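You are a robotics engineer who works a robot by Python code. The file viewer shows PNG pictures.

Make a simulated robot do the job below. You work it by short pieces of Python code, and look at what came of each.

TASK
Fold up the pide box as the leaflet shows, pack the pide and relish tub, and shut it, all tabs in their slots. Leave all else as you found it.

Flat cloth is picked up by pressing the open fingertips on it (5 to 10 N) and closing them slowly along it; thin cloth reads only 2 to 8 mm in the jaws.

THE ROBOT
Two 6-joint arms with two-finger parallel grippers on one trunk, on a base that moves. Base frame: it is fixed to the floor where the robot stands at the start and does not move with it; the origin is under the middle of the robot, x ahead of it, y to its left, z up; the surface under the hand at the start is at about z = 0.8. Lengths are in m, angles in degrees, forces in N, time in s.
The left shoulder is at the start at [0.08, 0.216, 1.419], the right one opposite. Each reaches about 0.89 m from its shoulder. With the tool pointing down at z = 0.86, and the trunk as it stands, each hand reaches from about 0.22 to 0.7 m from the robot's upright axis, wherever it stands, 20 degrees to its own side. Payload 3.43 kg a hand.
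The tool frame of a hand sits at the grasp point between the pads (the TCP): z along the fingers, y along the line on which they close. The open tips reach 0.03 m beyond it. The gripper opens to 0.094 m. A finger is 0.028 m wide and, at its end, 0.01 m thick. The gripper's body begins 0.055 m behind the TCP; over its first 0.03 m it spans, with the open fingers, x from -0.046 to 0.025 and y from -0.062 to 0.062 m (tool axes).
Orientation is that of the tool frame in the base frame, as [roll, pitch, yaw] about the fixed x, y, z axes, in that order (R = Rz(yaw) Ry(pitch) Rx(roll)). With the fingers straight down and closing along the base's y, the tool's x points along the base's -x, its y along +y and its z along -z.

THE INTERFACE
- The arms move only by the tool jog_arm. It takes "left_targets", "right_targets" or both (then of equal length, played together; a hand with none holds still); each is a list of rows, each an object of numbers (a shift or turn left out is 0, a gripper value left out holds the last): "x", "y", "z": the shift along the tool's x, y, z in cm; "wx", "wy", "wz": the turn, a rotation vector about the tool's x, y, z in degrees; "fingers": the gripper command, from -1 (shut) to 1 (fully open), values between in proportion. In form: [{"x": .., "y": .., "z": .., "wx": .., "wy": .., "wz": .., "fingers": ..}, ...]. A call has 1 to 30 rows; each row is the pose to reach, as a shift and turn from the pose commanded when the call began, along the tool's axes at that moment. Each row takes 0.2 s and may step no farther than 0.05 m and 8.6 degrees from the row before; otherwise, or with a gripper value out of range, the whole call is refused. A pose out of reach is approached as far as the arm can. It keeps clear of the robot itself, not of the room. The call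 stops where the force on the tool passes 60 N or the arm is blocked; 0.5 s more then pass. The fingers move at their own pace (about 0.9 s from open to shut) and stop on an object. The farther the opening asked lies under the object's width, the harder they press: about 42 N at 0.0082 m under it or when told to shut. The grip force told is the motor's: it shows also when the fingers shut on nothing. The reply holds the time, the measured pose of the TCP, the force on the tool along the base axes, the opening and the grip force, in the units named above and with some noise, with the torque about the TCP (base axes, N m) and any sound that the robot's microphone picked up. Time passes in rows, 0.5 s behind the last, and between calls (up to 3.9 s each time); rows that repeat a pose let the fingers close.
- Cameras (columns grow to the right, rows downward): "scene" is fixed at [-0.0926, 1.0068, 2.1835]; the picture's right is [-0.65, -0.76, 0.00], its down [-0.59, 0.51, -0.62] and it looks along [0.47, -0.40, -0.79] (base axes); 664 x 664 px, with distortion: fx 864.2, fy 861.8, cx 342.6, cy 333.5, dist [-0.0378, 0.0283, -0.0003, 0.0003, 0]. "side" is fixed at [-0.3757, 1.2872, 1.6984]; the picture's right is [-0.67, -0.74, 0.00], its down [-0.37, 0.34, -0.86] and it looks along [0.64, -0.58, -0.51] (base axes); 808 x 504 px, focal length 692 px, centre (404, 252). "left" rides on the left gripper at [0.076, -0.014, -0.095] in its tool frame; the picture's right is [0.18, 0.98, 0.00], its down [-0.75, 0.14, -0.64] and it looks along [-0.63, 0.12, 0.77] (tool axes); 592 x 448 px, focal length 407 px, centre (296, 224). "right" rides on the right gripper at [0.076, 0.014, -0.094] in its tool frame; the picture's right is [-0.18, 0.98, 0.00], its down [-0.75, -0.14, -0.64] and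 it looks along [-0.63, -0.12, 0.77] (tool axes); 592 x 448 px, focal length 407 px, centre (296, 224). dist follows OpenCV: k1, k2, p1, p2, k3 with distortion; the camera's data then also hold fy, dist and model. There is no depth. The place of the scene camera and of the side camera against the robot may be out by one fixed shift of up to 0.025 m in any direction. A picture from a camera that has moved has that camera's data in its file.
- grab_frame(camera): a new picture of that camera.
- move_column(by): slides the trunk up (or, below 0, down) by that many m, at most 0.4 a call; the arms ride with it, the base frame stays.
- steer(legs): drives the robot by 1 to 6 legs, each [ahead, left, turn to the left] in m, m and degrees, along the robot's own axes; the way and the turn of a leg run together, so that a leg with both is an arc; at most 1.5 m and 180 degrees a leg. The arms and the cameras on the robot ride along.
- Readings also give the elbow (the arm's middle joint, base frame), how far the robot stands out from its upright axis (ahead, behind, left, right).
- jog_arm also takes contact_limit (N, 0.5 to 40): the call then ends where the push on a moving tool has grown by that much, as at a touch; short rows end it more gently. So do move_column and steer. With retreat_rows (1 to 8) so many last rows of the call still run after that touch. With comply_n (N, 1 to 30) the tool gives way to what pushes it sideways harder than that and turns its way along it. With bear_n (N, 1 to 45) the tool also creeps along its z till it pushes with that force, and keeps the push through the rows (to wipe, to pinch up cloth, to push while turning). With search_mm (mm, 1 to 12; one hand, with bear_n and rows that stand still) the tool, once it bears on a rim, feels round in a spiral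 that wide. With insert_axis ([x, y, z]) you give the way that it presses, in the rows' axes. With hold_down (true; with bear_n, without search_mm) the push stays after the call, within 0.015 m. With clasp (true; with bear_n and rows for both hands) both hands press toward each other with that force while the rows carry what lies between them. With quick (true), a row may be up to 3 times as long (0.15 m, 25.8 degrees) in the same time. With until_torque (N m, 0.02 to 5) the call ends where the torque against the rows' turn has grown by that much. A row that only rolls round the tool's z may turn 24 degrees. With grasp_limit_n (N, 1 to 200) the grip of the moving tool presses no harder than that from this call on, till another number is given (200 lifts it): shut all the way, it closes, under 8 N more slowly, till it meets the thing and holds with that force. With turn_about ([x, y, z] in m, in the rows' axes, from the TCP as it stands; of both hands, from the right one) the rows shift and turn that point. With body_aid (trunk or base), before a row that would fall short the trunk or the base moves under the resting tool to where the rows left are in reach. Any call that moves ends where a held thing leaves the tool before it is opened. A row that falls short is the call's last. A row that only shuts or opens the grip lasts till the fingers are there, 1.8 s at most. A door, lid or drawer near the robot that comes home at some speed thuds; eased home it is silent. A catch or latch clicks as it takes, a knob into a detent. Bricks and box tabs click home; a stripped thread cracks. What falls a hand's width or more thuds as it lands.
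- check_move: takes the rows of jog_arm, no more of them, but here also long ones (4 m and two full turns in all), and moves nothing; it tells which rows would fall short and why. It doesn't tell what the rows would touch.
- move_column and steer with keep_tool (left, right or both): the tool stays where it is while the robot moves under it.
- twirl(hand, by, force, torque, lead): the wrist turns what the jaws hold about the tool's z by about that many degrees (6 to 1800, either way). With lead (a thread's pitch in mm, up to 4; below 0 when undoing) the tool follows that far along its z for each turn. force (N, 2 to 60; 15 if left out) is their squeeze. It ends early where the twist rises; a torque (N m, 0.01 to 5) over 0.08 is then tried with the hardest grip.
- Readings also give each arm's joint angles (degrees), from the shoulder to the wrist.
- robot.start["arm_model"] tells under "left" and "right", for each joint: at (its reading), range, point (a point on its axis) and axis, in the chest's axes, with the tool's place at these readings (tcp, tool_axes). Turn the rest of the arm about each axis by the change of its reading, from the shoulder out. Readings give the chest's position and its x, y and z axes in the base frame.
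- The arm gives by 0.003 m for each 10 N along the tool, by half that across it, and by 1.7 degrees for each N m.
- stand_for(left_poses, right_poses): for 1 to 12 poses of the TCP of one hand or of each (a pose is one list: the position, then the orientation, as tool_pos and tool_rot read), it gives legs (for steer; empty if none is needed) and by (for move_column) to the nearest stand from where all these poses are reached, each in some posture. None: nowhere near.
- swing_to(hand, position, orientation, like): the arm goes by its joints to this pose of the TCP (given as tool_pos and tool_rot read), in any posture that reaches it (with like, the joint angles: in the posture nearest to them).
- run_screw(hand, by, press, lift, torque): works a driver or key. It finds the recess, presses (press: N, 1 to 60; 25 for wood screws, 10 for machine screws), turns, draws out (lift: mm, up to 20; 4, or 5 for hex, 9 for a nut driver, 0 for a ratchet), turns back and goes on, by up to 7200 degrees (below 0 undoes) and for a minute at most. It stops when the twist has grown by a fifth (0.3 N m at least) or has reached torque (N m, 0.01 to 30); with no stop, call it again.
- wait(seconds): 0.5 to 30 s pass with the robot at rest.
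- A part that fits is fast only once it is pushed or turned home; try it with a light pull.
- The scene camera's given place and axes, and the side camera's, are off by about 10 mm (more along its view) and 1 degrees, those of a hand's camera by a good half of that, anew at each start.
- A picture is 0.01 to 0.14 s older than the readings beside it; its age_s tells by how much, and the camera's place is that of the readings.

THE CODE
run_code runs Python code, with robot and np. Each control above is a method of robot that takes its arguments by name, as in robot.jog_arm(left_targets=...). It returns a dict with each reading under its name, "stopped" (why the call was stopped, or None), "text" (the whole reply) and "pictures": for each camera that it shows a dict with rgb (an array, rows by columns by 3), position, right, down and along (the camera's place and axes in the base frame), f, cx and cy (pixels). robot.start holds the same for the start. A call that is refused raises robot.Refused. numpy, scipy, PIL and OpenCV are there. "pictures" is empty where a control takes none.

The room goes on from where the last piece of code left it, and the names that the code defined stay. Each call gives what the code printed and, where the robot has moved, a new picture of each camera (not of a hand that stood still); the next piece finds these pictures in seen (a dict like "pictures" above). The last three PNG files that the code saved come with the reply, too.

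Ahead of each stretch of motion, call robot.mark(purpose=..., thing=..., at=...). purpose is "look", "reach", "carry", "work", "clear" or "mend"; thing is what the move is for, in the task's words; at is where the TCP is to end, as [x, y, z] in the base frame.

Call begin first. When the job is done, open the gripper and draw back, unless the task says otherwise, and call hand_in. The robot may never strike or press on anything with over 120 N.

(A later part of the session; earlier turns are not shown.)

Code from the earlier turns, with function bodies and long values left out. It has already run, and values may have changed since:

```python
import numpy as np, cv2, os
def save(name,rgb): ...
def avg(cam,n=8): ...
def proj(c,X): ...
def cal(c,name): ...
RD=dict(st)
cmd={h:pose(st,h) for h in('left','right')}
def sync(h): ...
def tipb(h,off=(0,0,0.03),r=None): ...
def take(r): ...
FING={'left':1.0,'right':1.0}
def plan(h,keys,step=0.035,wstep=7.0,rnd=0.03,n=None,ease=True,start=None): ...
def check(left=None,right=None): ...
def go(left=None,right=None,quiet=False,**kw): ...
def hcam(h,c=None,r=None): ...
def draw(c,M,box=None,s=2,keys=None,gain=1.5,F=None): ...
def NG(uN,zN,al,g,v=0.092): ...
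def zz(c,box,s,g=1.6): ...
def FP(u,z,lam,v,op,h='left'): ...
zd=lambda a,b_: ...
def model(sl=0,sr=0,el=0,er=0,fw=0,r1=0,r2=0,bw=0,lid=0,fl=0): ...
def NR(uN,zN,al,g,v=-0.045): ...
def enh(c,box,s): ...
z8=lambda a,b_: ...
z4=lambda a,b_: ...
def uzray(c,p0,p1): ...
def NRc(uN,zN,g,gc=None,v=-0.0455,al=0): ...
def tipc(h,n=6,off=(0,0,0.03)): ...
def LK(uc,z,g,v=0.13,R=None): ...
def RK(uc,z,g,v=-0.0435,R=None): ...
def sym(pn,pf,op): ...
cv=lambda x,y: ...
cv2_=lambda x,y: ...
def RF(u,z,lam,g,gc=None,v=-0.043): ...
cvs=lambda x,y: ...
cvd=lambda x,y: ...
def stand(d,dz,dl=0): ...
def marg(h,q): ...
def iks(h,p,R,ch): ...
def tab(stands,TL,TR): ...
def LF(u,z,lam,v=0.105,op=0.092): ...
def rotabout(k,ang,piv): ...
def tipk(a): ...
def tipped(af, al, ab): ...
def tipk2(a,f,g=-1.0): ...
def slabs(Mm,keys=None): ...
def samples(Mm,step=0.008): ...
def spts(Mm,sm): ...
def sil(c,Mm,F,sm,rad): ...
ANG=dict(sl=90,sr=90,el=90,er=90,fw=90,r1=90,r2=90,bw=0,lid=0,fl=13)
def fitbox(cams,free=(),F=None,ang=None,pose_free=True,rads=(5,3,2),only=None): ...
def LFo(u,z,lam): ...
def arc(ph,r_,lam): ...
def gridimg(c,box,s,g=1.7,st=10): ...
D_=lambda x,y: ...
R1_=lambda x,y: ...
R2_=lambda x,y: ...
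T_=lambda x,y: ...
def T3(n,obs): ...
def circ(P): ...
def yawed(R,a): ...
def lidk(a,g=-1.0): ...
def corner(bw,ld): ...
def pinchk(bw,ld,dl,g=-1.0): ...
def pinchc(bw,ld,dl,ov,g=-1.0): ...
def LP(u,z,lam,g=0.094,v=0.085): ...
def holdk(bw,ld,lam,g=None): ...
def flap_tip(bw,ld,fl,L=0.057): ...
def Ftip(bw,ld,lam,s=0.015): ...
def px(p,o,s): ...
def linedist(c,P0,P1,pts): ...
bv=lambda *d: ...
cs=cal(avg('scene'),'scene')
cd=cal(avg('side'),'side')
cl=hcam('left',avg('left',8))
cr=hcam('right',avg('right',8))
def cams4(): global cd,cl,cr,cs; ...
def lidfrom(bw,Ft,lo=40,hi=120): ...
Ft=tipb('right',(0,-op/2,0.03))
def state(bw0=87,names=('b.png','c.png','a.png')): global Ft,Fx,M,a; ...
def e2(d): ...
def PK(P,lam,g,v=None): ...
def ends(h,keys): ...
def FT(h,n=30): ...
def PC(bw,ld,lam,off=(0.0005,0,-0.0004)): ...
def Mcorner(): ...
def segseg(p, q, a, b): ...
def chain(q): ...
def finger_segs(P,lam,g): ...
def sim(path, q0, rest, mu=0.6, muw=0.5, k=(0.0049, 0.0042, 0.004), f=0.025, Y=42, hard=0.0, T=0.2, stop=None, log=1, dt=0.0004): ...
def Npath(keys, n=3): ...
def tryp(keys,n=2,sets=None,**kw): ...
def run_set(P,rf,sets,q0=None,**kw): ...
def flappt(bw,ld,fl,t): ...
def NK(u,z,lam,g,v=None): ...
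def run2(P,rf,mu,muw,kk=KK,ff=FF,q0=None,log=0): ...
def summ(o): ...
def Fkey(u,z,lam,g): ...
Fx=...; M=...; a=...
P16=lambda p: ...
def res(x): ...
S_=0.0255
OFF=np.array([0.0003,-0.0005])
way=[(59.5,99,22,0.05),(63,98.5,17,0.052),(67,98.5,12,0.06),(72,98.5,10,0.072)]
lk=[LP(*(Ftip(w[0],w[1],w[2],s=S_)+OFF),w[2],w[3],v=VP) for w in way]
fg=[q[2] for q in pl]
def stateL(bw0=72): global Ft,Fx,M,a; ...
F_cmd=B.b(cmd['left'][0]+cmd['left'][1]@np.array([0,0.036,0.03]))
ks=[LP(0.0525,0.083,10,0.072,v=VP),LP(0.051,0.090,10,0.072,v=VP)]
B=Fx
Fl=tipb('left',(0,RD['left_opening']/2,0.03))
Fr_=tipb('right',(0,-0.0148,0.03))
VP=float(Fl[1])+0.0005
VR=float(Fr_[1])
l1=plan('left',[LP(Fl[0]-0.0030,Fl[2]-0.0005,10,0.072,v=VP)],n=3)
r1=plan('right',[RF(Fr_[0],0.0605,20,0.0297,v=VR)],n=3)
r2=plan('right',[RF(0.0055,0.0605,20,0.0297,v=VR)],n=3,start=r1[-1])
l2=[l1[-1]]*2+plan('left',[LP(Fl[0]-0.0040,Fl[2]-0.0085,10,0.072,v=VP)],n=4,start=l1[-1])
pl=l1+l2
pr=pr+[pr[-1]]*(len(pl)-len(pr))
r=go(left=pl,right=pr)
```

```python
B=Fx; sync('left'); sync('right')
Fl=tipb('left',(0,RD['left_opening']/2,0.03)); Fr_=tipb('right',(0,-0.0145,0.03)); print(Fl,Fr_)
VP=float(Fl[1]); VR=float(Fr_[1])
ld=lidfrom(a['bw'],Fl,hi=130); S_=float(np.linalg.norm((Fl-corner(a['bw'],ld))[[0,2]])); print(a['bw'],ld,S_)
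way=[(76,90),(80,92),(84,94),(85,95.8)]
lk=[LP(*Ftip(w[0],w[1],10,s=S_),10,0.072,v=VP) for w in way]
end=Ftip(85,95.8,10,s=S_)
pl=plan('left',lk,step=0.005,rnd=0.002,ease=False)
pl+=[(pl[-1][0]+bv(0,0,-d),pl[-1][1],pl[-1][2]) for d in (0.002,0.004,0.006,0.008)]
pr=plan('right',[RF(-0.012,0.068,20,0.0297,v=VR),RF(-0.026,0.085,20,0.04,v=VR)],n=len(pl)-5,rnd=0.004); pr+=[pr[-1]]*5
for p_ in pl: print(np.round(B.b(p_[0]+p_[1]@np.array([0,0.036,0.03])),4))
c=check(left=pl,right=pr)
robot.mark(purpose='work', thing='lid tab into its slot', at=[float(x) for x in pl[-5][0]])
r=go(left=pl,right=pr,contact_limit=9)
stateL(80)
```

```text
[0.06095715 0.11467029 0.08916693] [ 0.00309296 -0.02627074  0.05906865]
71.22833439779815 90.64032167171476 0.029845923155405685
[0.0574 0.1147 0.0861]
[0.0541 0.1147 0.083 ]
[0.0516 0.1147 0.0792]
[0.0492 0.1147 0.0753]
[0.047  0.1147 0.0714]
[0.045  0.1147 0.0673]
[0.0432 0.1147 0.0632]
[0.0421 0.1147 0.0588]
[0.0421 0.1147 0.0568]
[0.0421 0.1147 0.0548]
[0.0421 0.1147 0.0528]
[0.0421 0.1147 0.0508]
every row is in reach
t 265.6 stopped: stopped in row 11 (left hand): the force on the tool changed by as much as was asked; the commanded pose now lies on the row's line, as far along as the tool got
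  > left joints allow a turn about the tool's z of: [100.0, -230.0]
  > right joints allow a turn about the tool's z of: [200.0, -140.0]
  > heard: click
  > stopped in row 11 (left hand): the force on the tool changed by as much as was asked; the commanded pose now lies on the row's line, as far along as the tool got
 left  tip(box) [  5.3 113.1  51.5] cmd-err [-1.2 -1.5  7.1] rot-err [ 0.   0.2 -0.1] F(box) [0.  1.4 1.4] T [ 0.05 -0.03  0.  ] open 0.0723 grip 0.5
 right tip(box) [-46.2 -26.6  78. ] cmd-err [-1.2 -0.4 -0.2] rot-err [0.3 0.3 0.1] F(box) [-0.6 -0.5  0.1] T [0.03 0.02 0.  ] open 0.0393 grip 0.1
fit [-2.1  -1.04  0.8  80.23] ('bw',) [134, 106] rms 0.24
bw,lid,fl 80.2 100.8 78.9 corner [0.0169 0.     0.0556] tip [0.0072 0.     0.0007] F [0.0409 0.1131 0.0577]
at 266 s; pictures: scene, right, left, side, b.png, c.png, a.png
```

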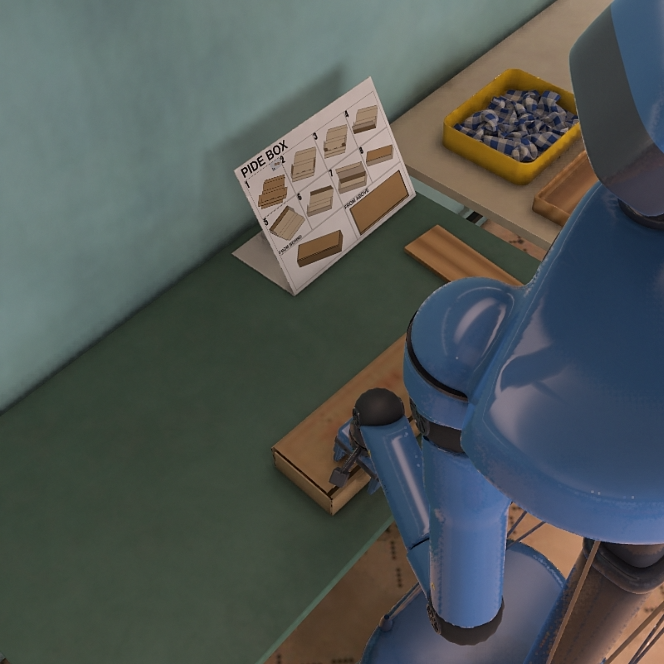

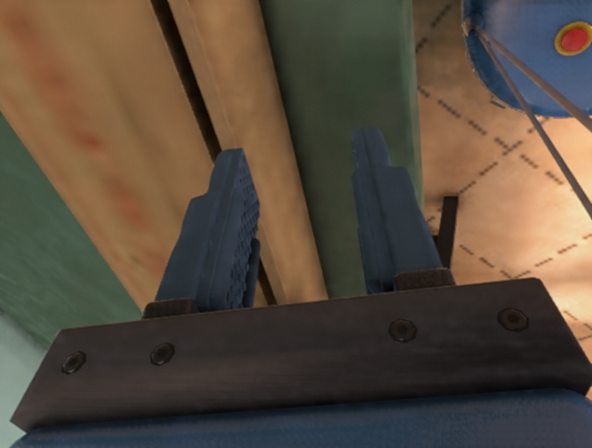

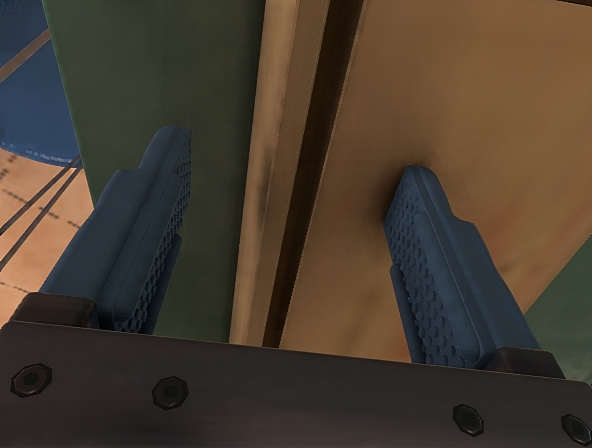

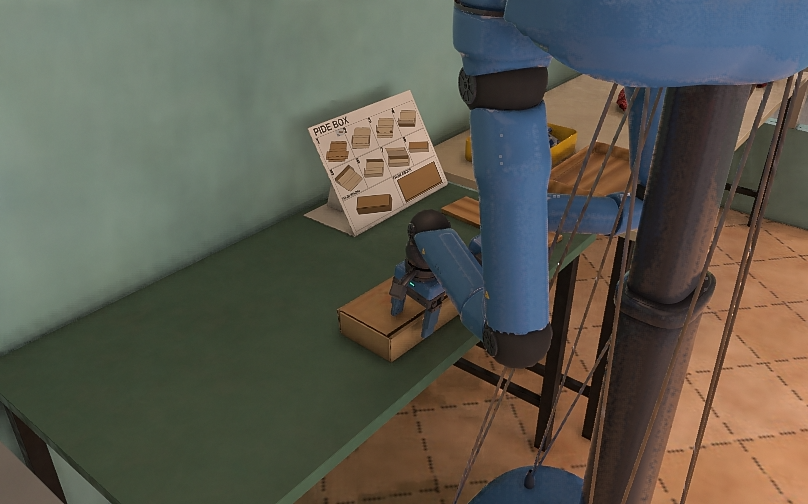

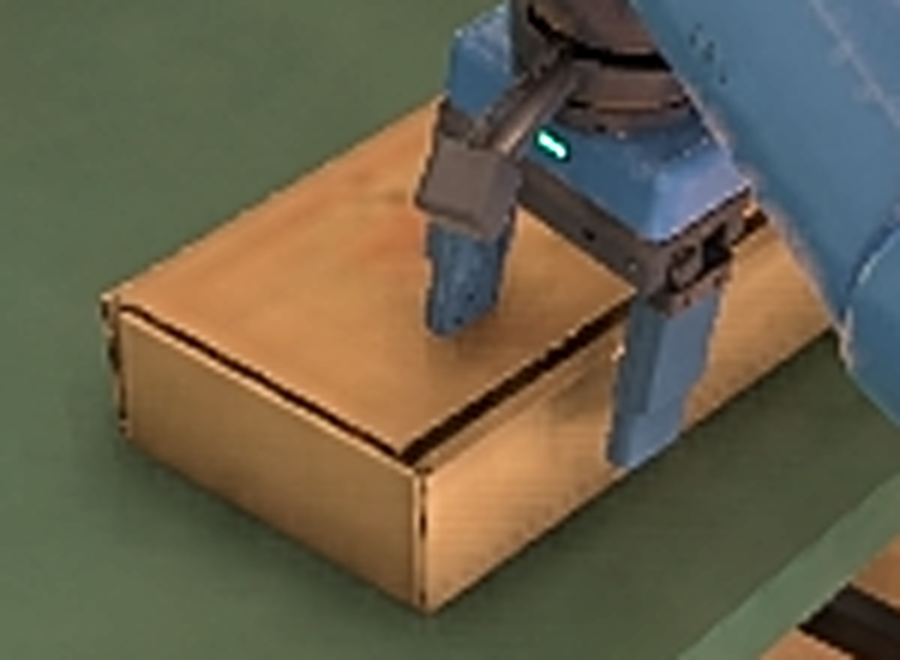

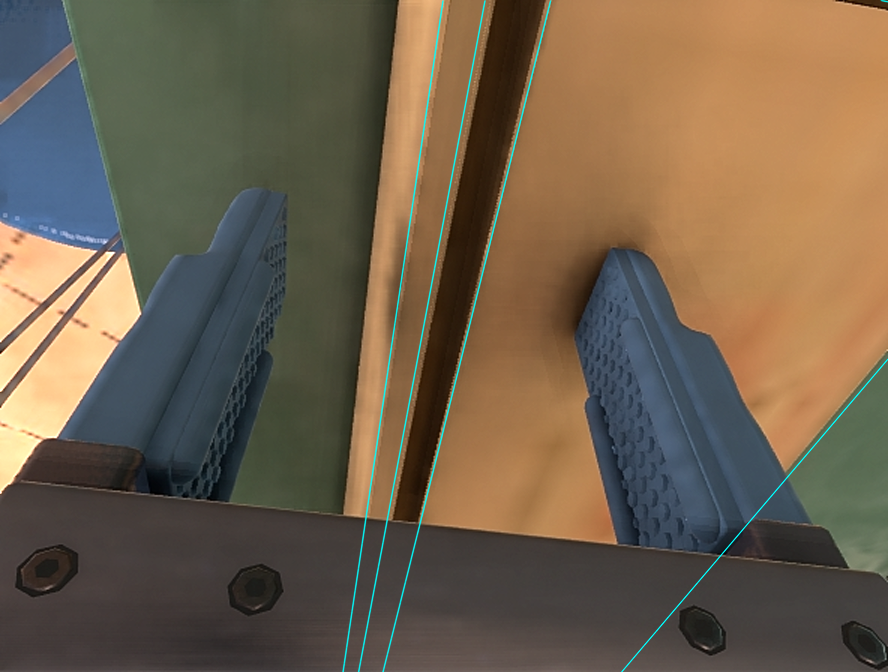

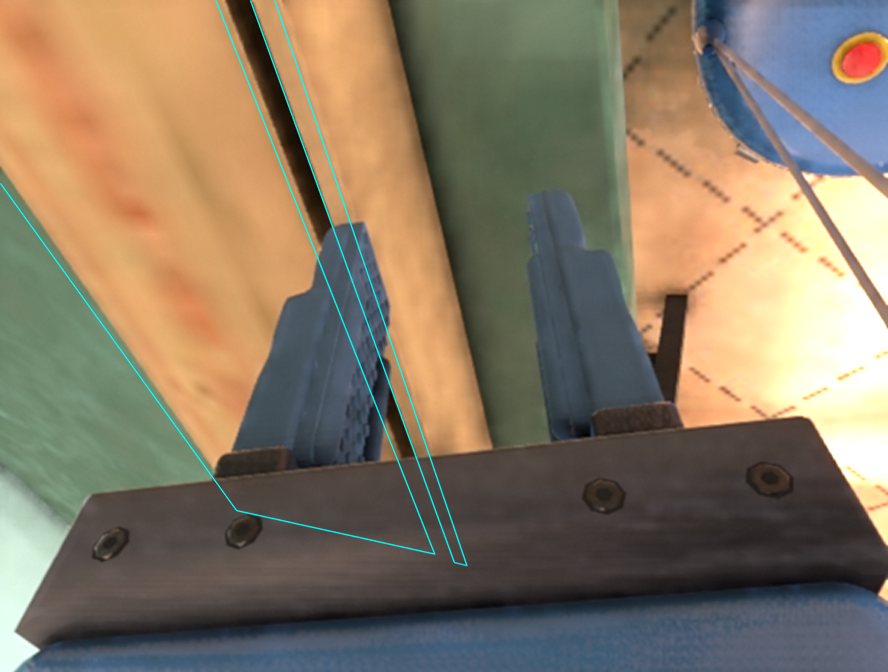

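```python
B=Fx
p0,Rl=cmd['left']
pl=[(p0+bv(0,0,d),Rl,FING['left']) for d in (0.0008,0.002,0.0033,0.004)]; pl+=[pl[-1]]*5
robot.mark(purpose='clear', thing='pide box', at=[float(x) for x in pl[-1][0]])
cs0,cd0,cl0,cr0=cs,cd,cl,cr
r=go(left=pl)
print(np.round(np.array(r['left_mean force'])@B.R,2))
stateL(80)
save('c.png',np.hstack([zz(cd0,(320,280,420,370),5,1.6),zz(cd,(320,280,420,370),5,1.6)]))
```

```text
t 268.1 stopped: None
  > left_mean force: [0.0, 0.03, 0.2]
  > right_mean force: [0.12, 0.04, -0.07]
  > left joints allow a turn about the tool's z of: [100.0, -230.0]
 left  tip(box) [  5.3 113.4  54.6] cmd-err [-3.6 -0.6 -0.9] rot-err [-0.1  0.1  0.1] F(box) [0.1 0.3 0.7] T [0.02 0.03 0.  ] open 0.0723 grip 0.0
 right tip(box) [-44.3 -24.8  77.9] cmd-err [ 0.1  0.1 -0.1] rot-err [0. 0. 0.] F(box) [-0.8 -0.1  0.9] T [0.02 0.03 0.01] open 0.0393 grip 0.1
[0.   0.03 0.2 ]
fit [-3.000e-02 -4.000e-02 -1.000e-02  7.976e+01] ('bw',) [133, 104] rms 0.24
bw,lid,fl 79.8 99.6 80.1 corner [0.0174 0.     0.0593] tip [0.0072 0.     0.0045] F [0.041  0.1129 0.0607]
at 268 s; pictures: scene, left, side, b.png, a.png, c.png
```

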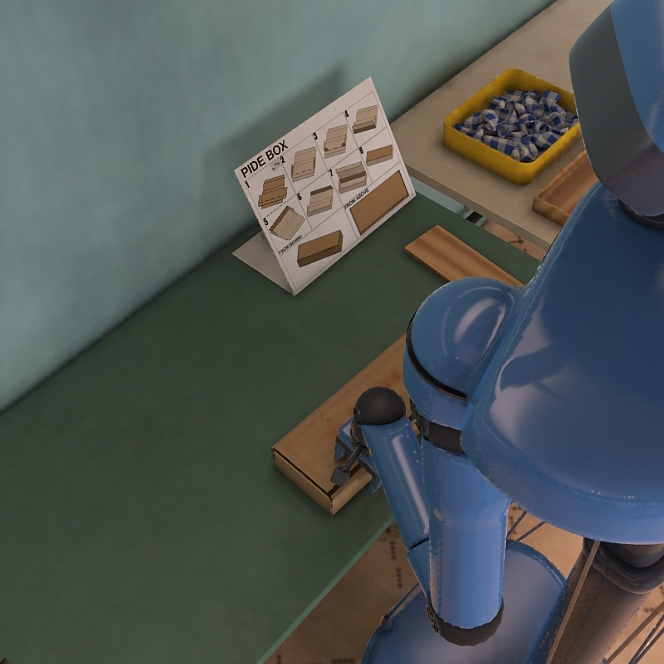

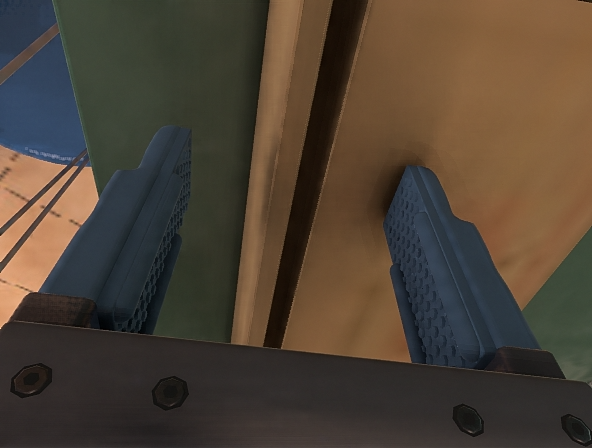

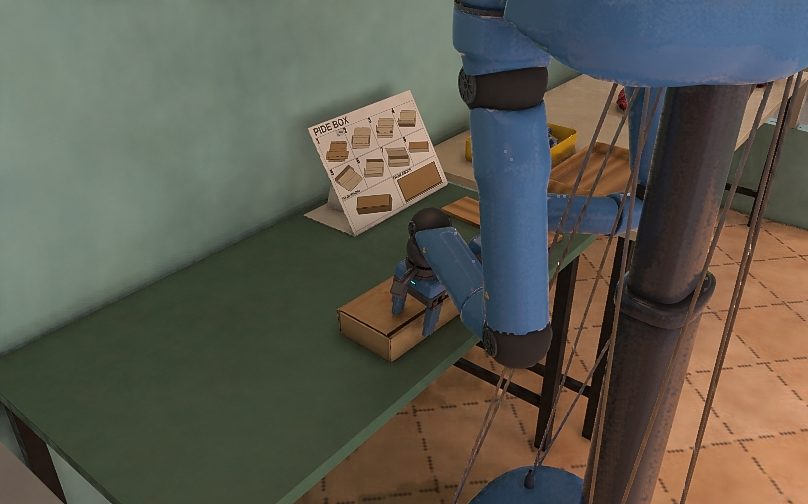

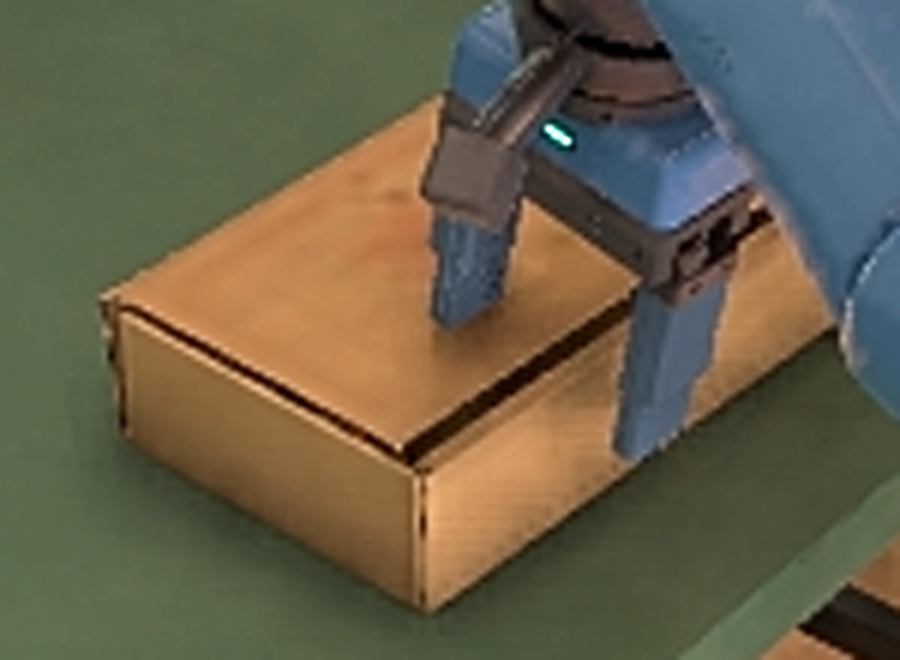

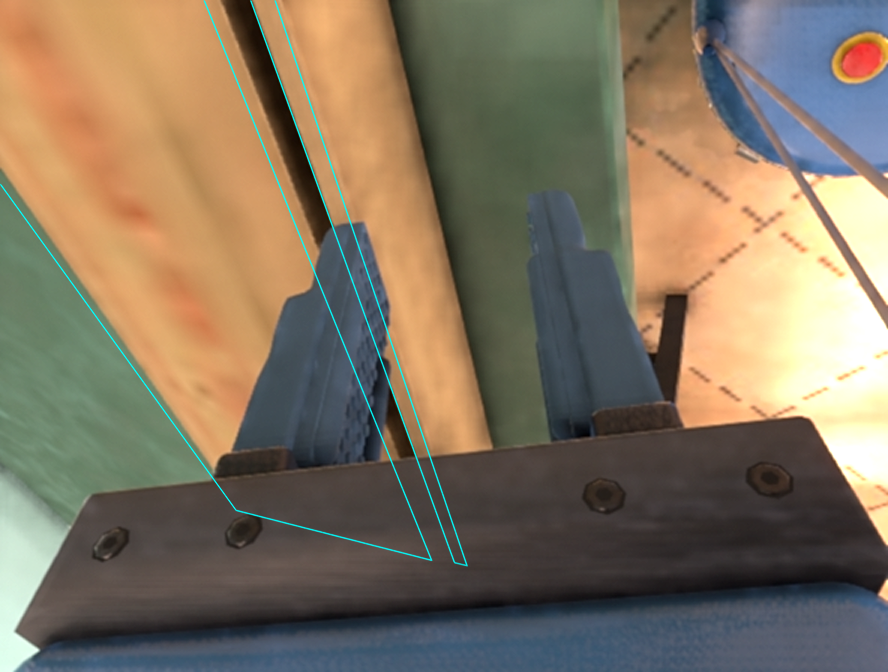

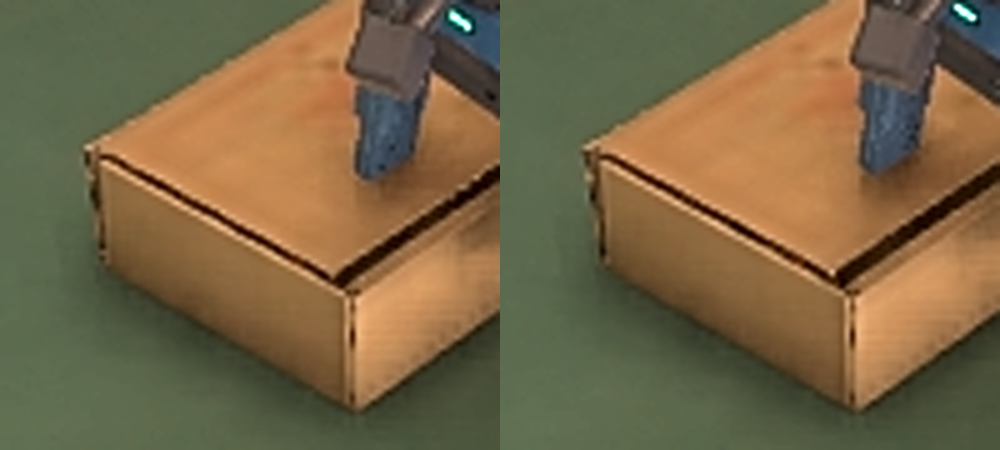

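```python
def edges(c,rows_,x0,x1):
    g_=c['rgb'].astype(float).mean(2); out=[]
    for y in rows_:
        p_=g_[y-3:y+4,x0:x1].mean(0); d=np.diff(p_)
        i=np.argmin(d); j=np.argmax(d)
        f=lambda k,s:(np.sum(np.arange(k-3,k+4)*np.clip(s*d[k-3:k+4],0,None))/np.sum(np.clip(s*d[k-3:k+4],0,None)))+x0
        out.append((f(i,-1),f(j,1)))
    return np.array(out)
def gapR(c): e=edges(c,range(10,110,10),135,225); return np.round(e.mean(0),2)
def gapL(c): e=edges(c,range(10,150,10),295,380); return np.round(e.mean(0),2)
print('pressed',gapR(cr0),gapL(cl0)); print('released',gapR(cr),gapL(cl))
crs=[cr]
for T in (3,6):
    r=take(robot.wait(seconds=T))
    c1=avg('right',6); c2=avg('left',6); crs.append(c1)
    print(r['time'],gapR(c1),gapL(c2),np.round(np.array(r['left_mean force'])@B.R,2),r.get('heard'))
save('a.png',np.hstack([zz(c,(120,0,240,150),3,1.8) for c in [cr0]+crs]))
```

```text
pressed [170.92 186.72] [314.13 344.38]
released [168.48 186.74] [316.72 348.44]
271.1 [168.5  186.72] [316.76 348.31] [-0.01  0.06  0.08] None
277.1 [168.47 186.72] [316.74 348.28] [ 0.05  0.02 -0.06] None
at 277 s; pictures: scene, side, a.png
```

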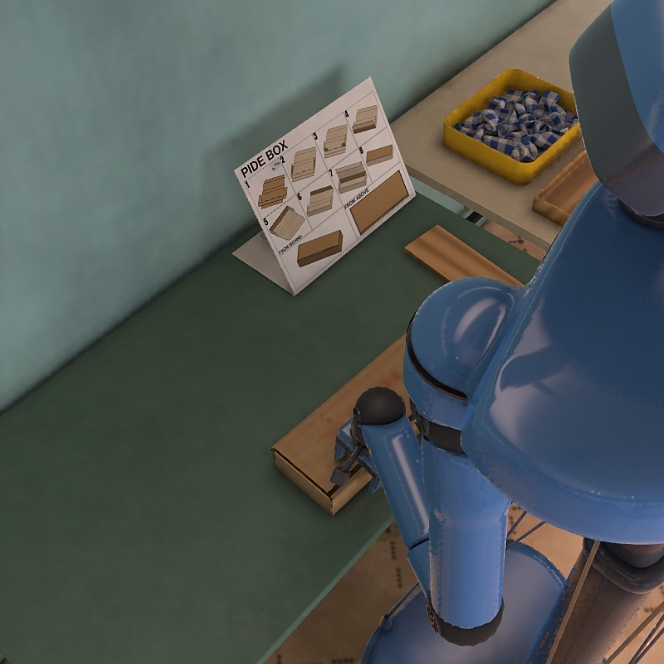

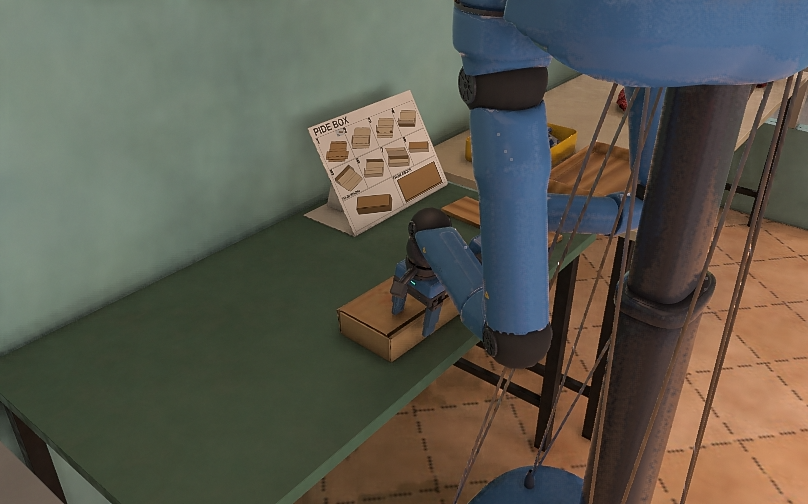

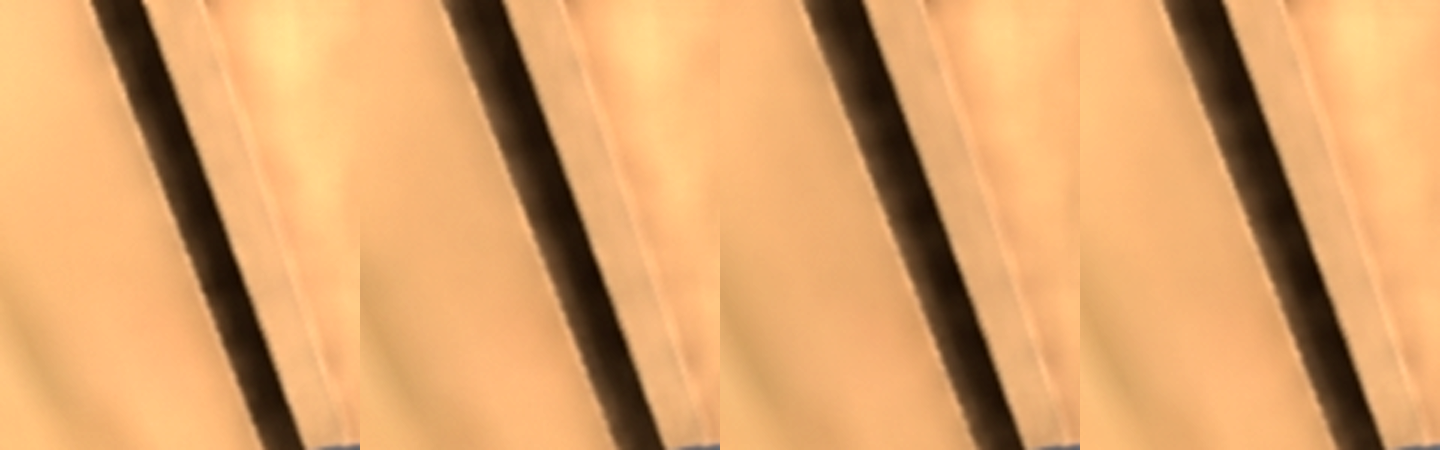

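```python
def xs_at(c,u,z,rows_,vr):
    P=B.w(np.array([[u,v,z] for v in np.linspace(*vr,60)])); q=proj(c,P); o=np.argsort(q[:,1])
    return np.interp(list(rows_),q[o,1],q[o,0]).mean()
RR=range(10,110,10); RL=range(10,150,10)
cl1=hcam('left',avg('left',12)); cr1=hcam('right',avg('right',12))
u0,z0=0.0158,0.0567; ur,zr=0.0063,0.0583
def sens(c,rows_,vr):
    x=xs_at(c,u0,z0,rows_,vr); return np.array([xs_at(c,u0+.001,z0,rows_,vr)-x,xs_at(c,u0,z0+.001,rows_,vr)-x])
sR=sens(cr1,RR,(-0.09,0.0)); sL=sens(cl1,RL,(0.09,0.19)); print(sR,sL)
gp=lambda c: xs_at(c,u0,z0,RL,(0.09,0.19))-xs_at(c,ur,zr,RL,(0.09,0.19))
print('gap model',gp(cl0),gp(cl1),'meas',np.diff(gapL(cl0)),np.diff(gapL(cl1)))
dL=(np.diff(gapL(cl1))-np.diff(gapL(cl0)))[0]-(gp(cl1)-gp(cl0)); dR=gapR(cr1)[0]-gapR(cr0)[0]
print(dL,dR,np.linalg.solve(np.array([sR,sL]),[dR,dL]))
# lid's left edge (gap over the side wall) in the side and scene cameras
cd1=cal(avg('side',24),'side'); cs1=cal(avg('scene',24),'scene')
def prof(c,pts,dirv,n=41,w=0.012):
    from scipy.ndimage import map_coordinates
    g_=c['rgb'].astype(float).mean(2); out=[]
    for t in np.linspace(-w,w,n):
        q=proj(c,B.w(pts+t*np.array(dirv))); out.append(map_coordinates(g_,[q[:,1],q[:,0]],order=1).mean())
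    return np.array(out)
for u_ in ((0.022,0.05),(0.06,0.09),(0.105,0.135)):
    pts=np.array([[u,0.1828,0.056] for u in np.linspace(*u_,30)])
    for nm,c0_,c1_ in (('side',cd0,cd1),('scene',cs0,cs1)):
        A_,B_=prof(c0_,pts,(0,0,1)),prof(c1_,pts,(0,0,1))
        dark=lambda p_:np.sum(np.clip(1-p_/np.linspace(p_[:6].mean(),p_[-6:].mean(),len(p_)),-1,1))*0.6
        print(u_,nm,'dark width mm',round(dark(A_),2),round(dark(B_),2))
```

```text
[-2.00645091 -1.71848392] [3.29505151 1.2692957 ]
gap model 31.270630533789642 30.12536612912578 meas [30.25] [31.53]
2.425264404663835 -2.4499999999999886 [0.33957019 1.02920317]
(0.022, 0.05) side dark width mm 0.97 1.49
(0.022, 0.05) scene dark width mm 7.89 8.63
(0.06, 0.09) side dark width mm 0.88 1.29
(0.06, 0.09) scene dark width mm 7.5 7.75
(0.105, 0.135) side dark width mm 0.67 0.82
(0.105, 0.135) scene dark width mm 7.82 8.1
at 277 s; pictures: none, as the robot has not moved
```

```python
sync('left'); p0,Rl=cmd['left']
pl=[(p0+bv(0,0,-d),Rl,FING['left']) for d in (0.002,0.004,0.007,0.010,0.012)]
robot.mark(purpose='work', thing='lid tab into its slot', at=[float(x) for x in p0+bv(0,0,-0.0035)])
r=go(left=pl)
cl2=hcam('left',avg('left',12)); cr2=hcam('right',avg('right',12)); cd2=cal(avg('side',24),'side')
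print(gapR(cr2),gapL(cl2),tipb('left',(0,RD['left_opening']/2,0.03)))
def shift(clA,crA,clB,crB):
    gR=lambda c: xs_at(c,u0,z0,RR,(-0.09,0.0))-xs_at(c,ur,zr,RR,(-0.09,0.0))
    dL=(np.diff(gapL(clB))-np.diff(gapL(clA)))[0]-(gp(clB)-gp(clA))
    dR=-(np.diff(gapR(crB))-np.diff(gapR(crA)))[0]-(gR(crB)-gR(crA))
    return np.round(np.linalg.solve(np.array([sR,sL]),[dR,dL]),2)
print('firm press against first press',shift(cl0,cr0,cl2,cr2),'rest against firm press',shift(cl2,cr2,cl1,cr1))
def sidegap(c):
    out=[]
    for u_ in ((0.022,0.05),(0.06,0.09),(0.105,0.135)):
        p_=prof(c,np.array([[u,0.1828,0.056] for u in np.linspace(*u_,30)]),(0,0,1))
        out.append(round(float(np.sum(np.clip(1-p_/np.linspace(p_[:6].mean(),p_[-6:].mean(),len(p_)),-1,1))*0.6),2))
    return out
print(sidegap(cd0),sidegap(cd1),sidegap(cd2))
```

```text
t 278.4 stopped: None
  > left joints allow a turn about the tool's z of: [100.0, -230.0]
 left  tip(box) [  6.9 115.1  49.8] cmd-err [1.  1.7 7.2] rot-err [-0.  -1.2  0. ] F(box) [-3.9  2.  14.5] T [ 0.04 -0.57  0.05] open 0.0723 grip 0.0
 right tip(box) [-45.1 -24.1  78.3] cmd-err [-0.7  0.9  0.3] rot-err [-0.1  0.  -0.1] F(box) [-0.2 -0.5  0.2] T [-0.01  0.    0.02] open 0.0393 grip 0.0
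[169.03 184.65] [320.86 350.87] [0.04243879 0.1146121  0.05667707]
firm press against first press [ 0.04 -0.1 ] rest against firm press [0.31 1.1 ]
[0.97, 0.88, 0.67] [1.49, 1.29, 0.82] [0.84, 0.89, 0.76]
at 278 s; pictures: scene, left, side
```

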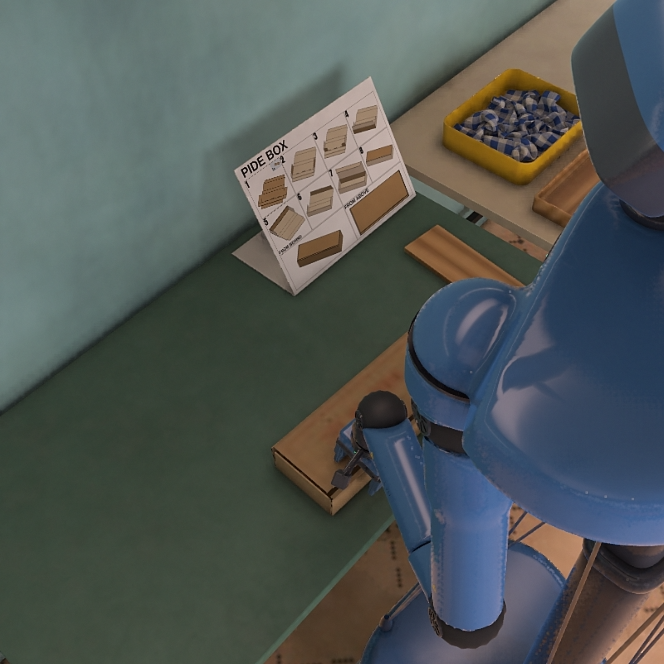

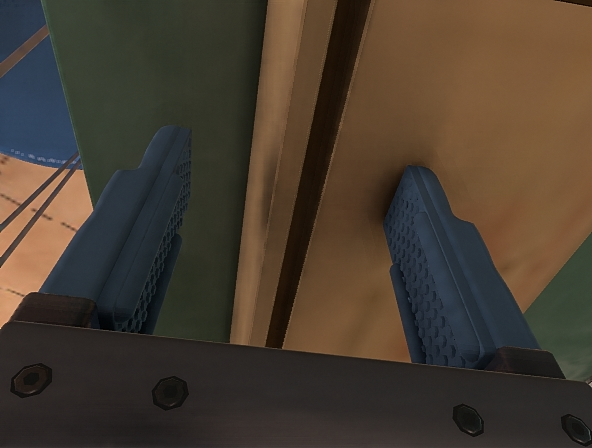

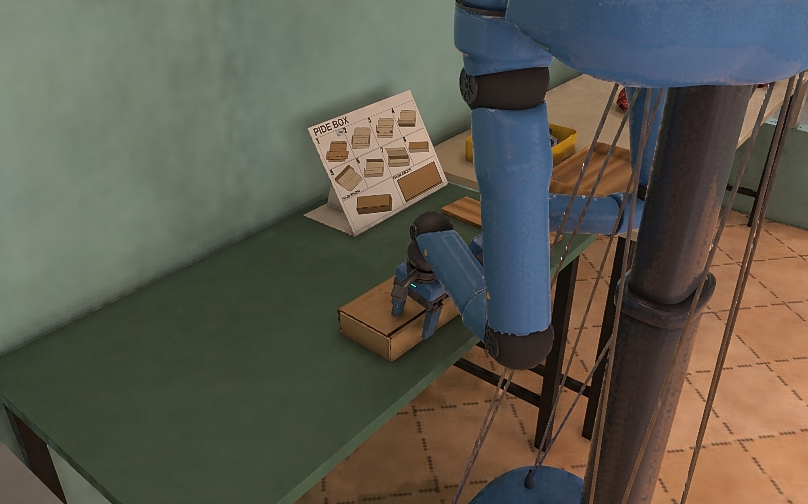

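```python
p0,Rl=cmd['left']
pl=[(p0+bv(0,0,d),Rl,FING['left']) for d in (0.003,0.006,0.0085,0.0105,0.012,0.013)]
robot.mark(purpose='clear', thing='pide box', at=[float(x) for x in pl[-1][0]])
r=go(left=pl)
cl3=hcam('left',avg('left',12)); cr3=hcam('right',avg('right',12)); cd3=cal(avg('side',24),'side')
print(gapR(cr3),gapL(cl3),tipb('left',(0,RD['left_opening']/2,0.03)))
print('rest against firm press',shift(cl2,cr2,cl3,cr3),'against first rest',shift(cl1,cr1,cl3,cr3),sidegap(cd3))
cs=cal(avg('scene',16),'scene'); Fx,a=fitbox([cs,cd3],free=('bw',),ang=dict(ANG,bw=80,lid=100.5,fl=80),rads=(4,3,2))
```

```text
t 279.9 stopped: None
  > left joints allow a turn about the tool's z of: [100.0, -230.0]
 left  tip(box) [  7.5 114.5  57.3] cmd-err [2.1 1.  1.8] rot-err [ 0.2 -0.  -0. ] F(box) [-0.5  0.4 -1.4] T [-0.02  0.01  0.  ] open 0.0723 grip 0.0
 right tip(box) [-44.1 -23.7  79.3] cmd-err [0.3 1.3 1.3] rot-err [-0.1  0.   0.1] F(box) [-1.3 -0.1  0. ] T [-0.02  0.02  0.01] open 0.0393 grip 0.1
[168.63 186.86] [313.37 344.83] [0.04308117 0.11396696 0.06341982]
rest against firm press [0.46 0.94] against first rest [ 0.15 -0.16] [1.51, 1.39, 0.85]
fit [ 1.00e-02 -3.00e-02  0.00e+00  7.97e+01] ('bw',) [135, 104] rms 0.24
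at 280 s; pictures: scene, left, side
```

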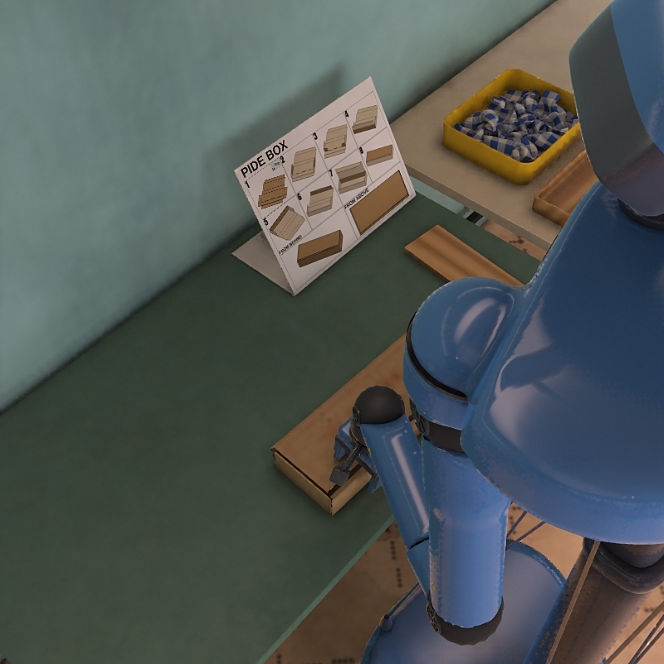

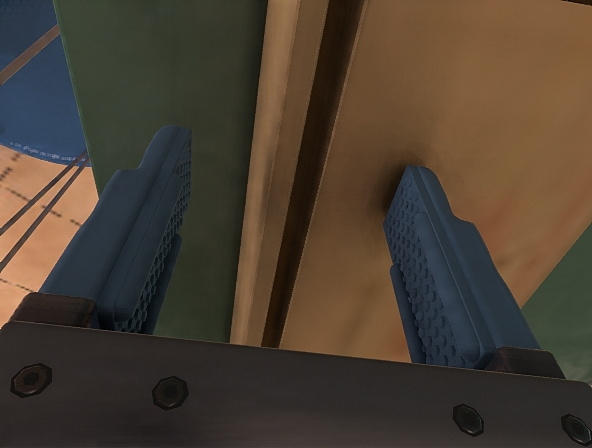

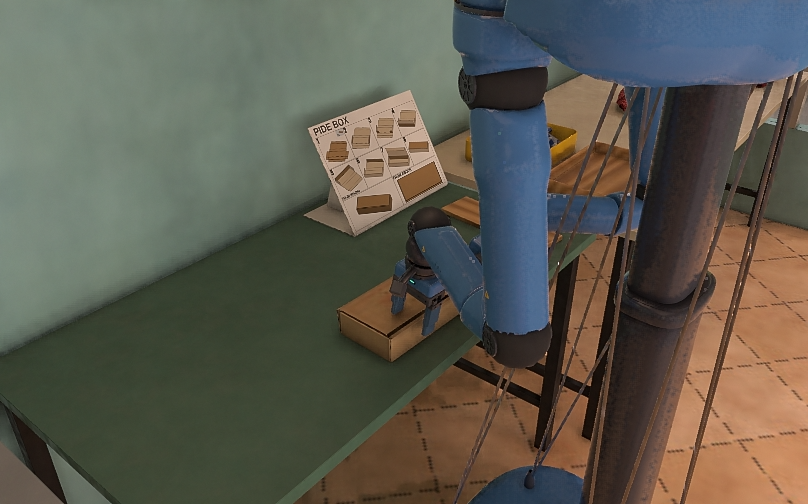

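```python
cams4()
print(sidegap(cd))
from PIL import Image
Image.fromarray(cs['rgb']).save('a_scene.png'); Image.fromarray(cd['rgb']).save('a_side.png'); Image.fromarray(cr['rgb']).save('a_right.png')
```

```text
[1.52, 1.39, 0.86]
at 280 s; pictures: a_scene.png, a_side.png, a_right.png
```

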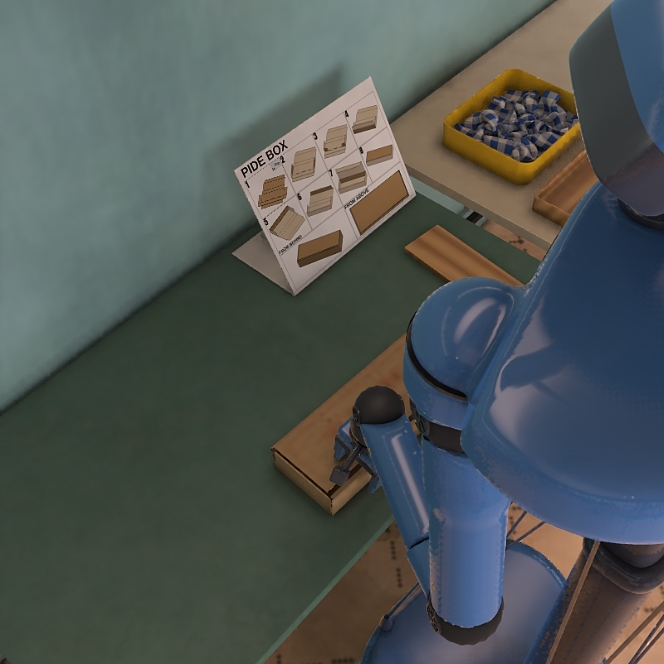

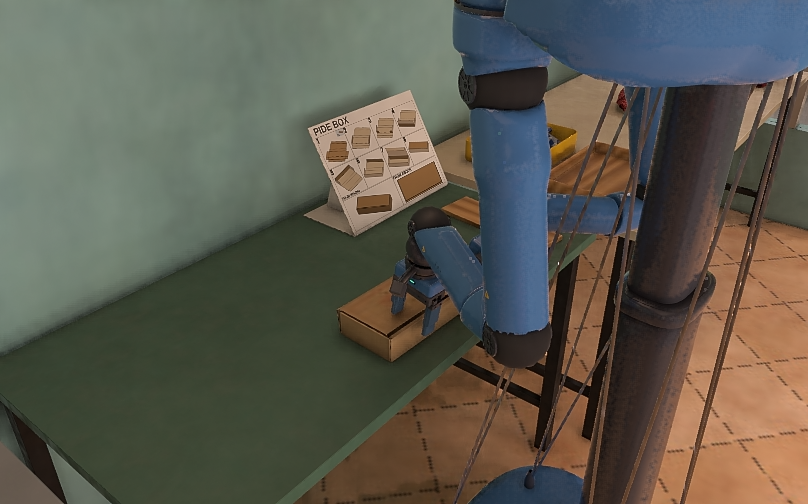

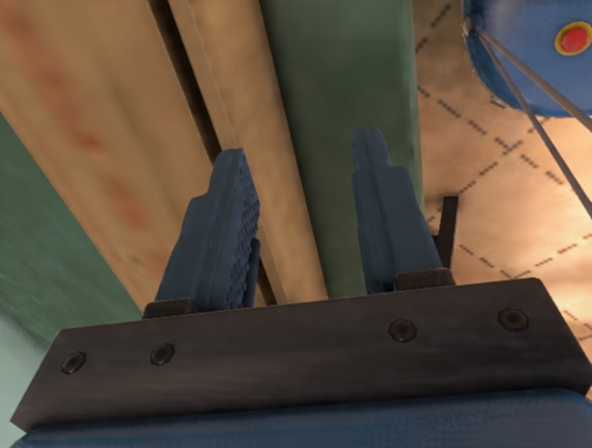

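```python
save('a.png',zz(cd,(320,260,470,370),6,1.6))
save('b.png',zz(cs,(255,400,405,530),6,1.6))
save('c.png',zz(cl,(0,0,592,448),1.5,1.4))
print(RD['left_opening'],RD['right_opening'])
print({k:v for k,v in RD.items() if k not in('pictures','text')})
```

```text
0.0723 0.0393
{'stopped': None, 'time': 279.9, 'left_tool_pos': [0.4553, 0.5007, 0.8864], 'left_tool_rot': [170.3, -0.1, 95.7], 'left_wrist_force': [-0.5, 0.3, -1.4], 'left_torque': [-0.02, 0.01, 0.0], 'left_opening': 0.0723, 'left_finger_force': 0.0, 'left_joint angles': [-26.5, -21.4, 0.0, 121.8, -4.1, -91.7, -64.5], 'left_elbow': [0.1196, 0.6099, 1.0669], 'right_tool_pos': [0.4148, 0.357, 0.907], 'right_tool_rot': [-160.3, 0.2, -84.1], 'right_wrist_force': [-1.3, -0.2, 0.0], 'right_torque': [-0.02, 0.02, 0.01], 'right_opening': 0.0393, 'right_finger_force': 0.1, 'right_joint angles': [-60.8, -21.4, 0.0, 123.7, -17.1, -92.3, -30.9], 'right_elbow': [0.2237, 0.0513, 1.0697], 'trunk travel left (down, up)': [-0.75, 0.09], 'robot x, y, heading': [0.1575, 0.3487, 6.2], 'stands out': [0.363, 0.409, 0.337, 0.375], 'chest position': [0.1574, 0.3506, 1.4187], 'chest axes': [[0.994, 0.1093, 0.0], [-0.1093, 0.994, 0.0], [0.0, 0.0, 1.0]], 'arm_model': {'left': {'at': [41.75, 6.43, 0.0, 102.22, 0.0, -108.65, -41.75], 'range': [[-107.0, 107.0], [-66.0, 124.0], [0.0, 0.0], [2.0, 147.0], [-164.0, 164.0], [-115.0, 115.0], [-172.0, 172.0]], 'point': [[0.0797, 0.2155, 0.1021], [0.0797, 0.2155, 0.0002], [0.0888, 0.2236, -0.1078], [0.1375, 0.267, -0.3558], [0.2182, 0.339, -0.3583], [0.3708, 0.4752, -0.2892], [0.3708, 0.4752, -0.3592]], 'axis': [[-0.0002, -0.0001, 1.0], [0.6658, -0.7461, 0.0], [0.0, 0.0, 0.0], [0.6658, -0.7461, 0.0], [-0.7069, -0.6308, -0.32], [0.6658, -0.7461, 0.0], [-0.0002, -0.0002, 1.0]], 'slides': [False,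 False, False, False, False, False, False], 'tcp': [0.3709, 0.4753, -0.4942], 'tool_axes': [[-1.0, 0.0, -0.0002], [0.0, 1.0, 0.0002], [0.0002, 0.0002, -1.0]]}, 'right': {'at': [-39.12, 20.57, 0.0, 82.69, 0.0, -103.26, 39.12], 'range': [[-107.0, 107.0], [-66.0, 124.0], [0.0, 0.0], [2.0, 147.0], [-164.0, 164.0], [-115.0, 115.0], [-172.0, 172.0]], 'point': [[0.0797, -0.2158, 0.1021], [0.0797, -0.2158, 0.0002], [0.1094, -0.1917, -0.1016], [0.2055, -0.1135, -0.3261], [0.2888, -0.0458, -0.3388], [0.4518, 0.0869, -0.2892], [0.4518, 0.0869, -0.3592]], 'axis': [[0.0002, 0.0001, -1.0], [0.631, -0.7758, 0.0], [0.0, 0.0, 0.0], [0.631, -0.7758, 0.0], [0.7551, 0.6142, 0.2295], [0.631, -0.7758, 0.0001], [0.0002, 0.0001, -1.0]], 'slides': [False, False, False, False, False, False, False], 'tcp': [0.4519, 0.0869, -0.4942], 'tool_axes': [[-1.0, 0.0, -0.0002], [0.0, 1.0, 0.0001], [0.0002, 0.0001, -1.0]]}}, "left joints allow a turn about the tool's z of": [100.0, -230.0], "right joints allow a turn about the tool's z of": [200.0, -140.0], 'left_mean force': [0.05, 0.03, -0.06], 'right_mean force': [-0.06, 0.04, -0.01], 'right_still pressing with': 24, 'left_still pressing with': 28, 'stopped in row 7 (right hand)': "the force on the tool changed by as much as was asked; the commanded pose now lies on the row's line, as far along as the tool got", 'heard': 'click', 'stopped in row 4 (left hand)': "the force on the tool changed by as much as was asked; the commanded pose now lies on the row's line, as far along as the tool got", 'stopped in row 4 (right hand)': "the force on the tool changed by as much as was asked; the commanded pose now lies on the row's line, as far along as the tool got", 'stopped in row 8 (right hand)': "the force on the tool changed by as much as was asked; the commanded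 pose now lies on the row's line, as far along as the tool got", 'stopped in row 11 (left hand)': "the force on the tool changed by as much as was asked; the commanded pose now lies on the row's line, as far along as the tool got"}
at 280 s; pictures: a.png, b.png, c.png
```

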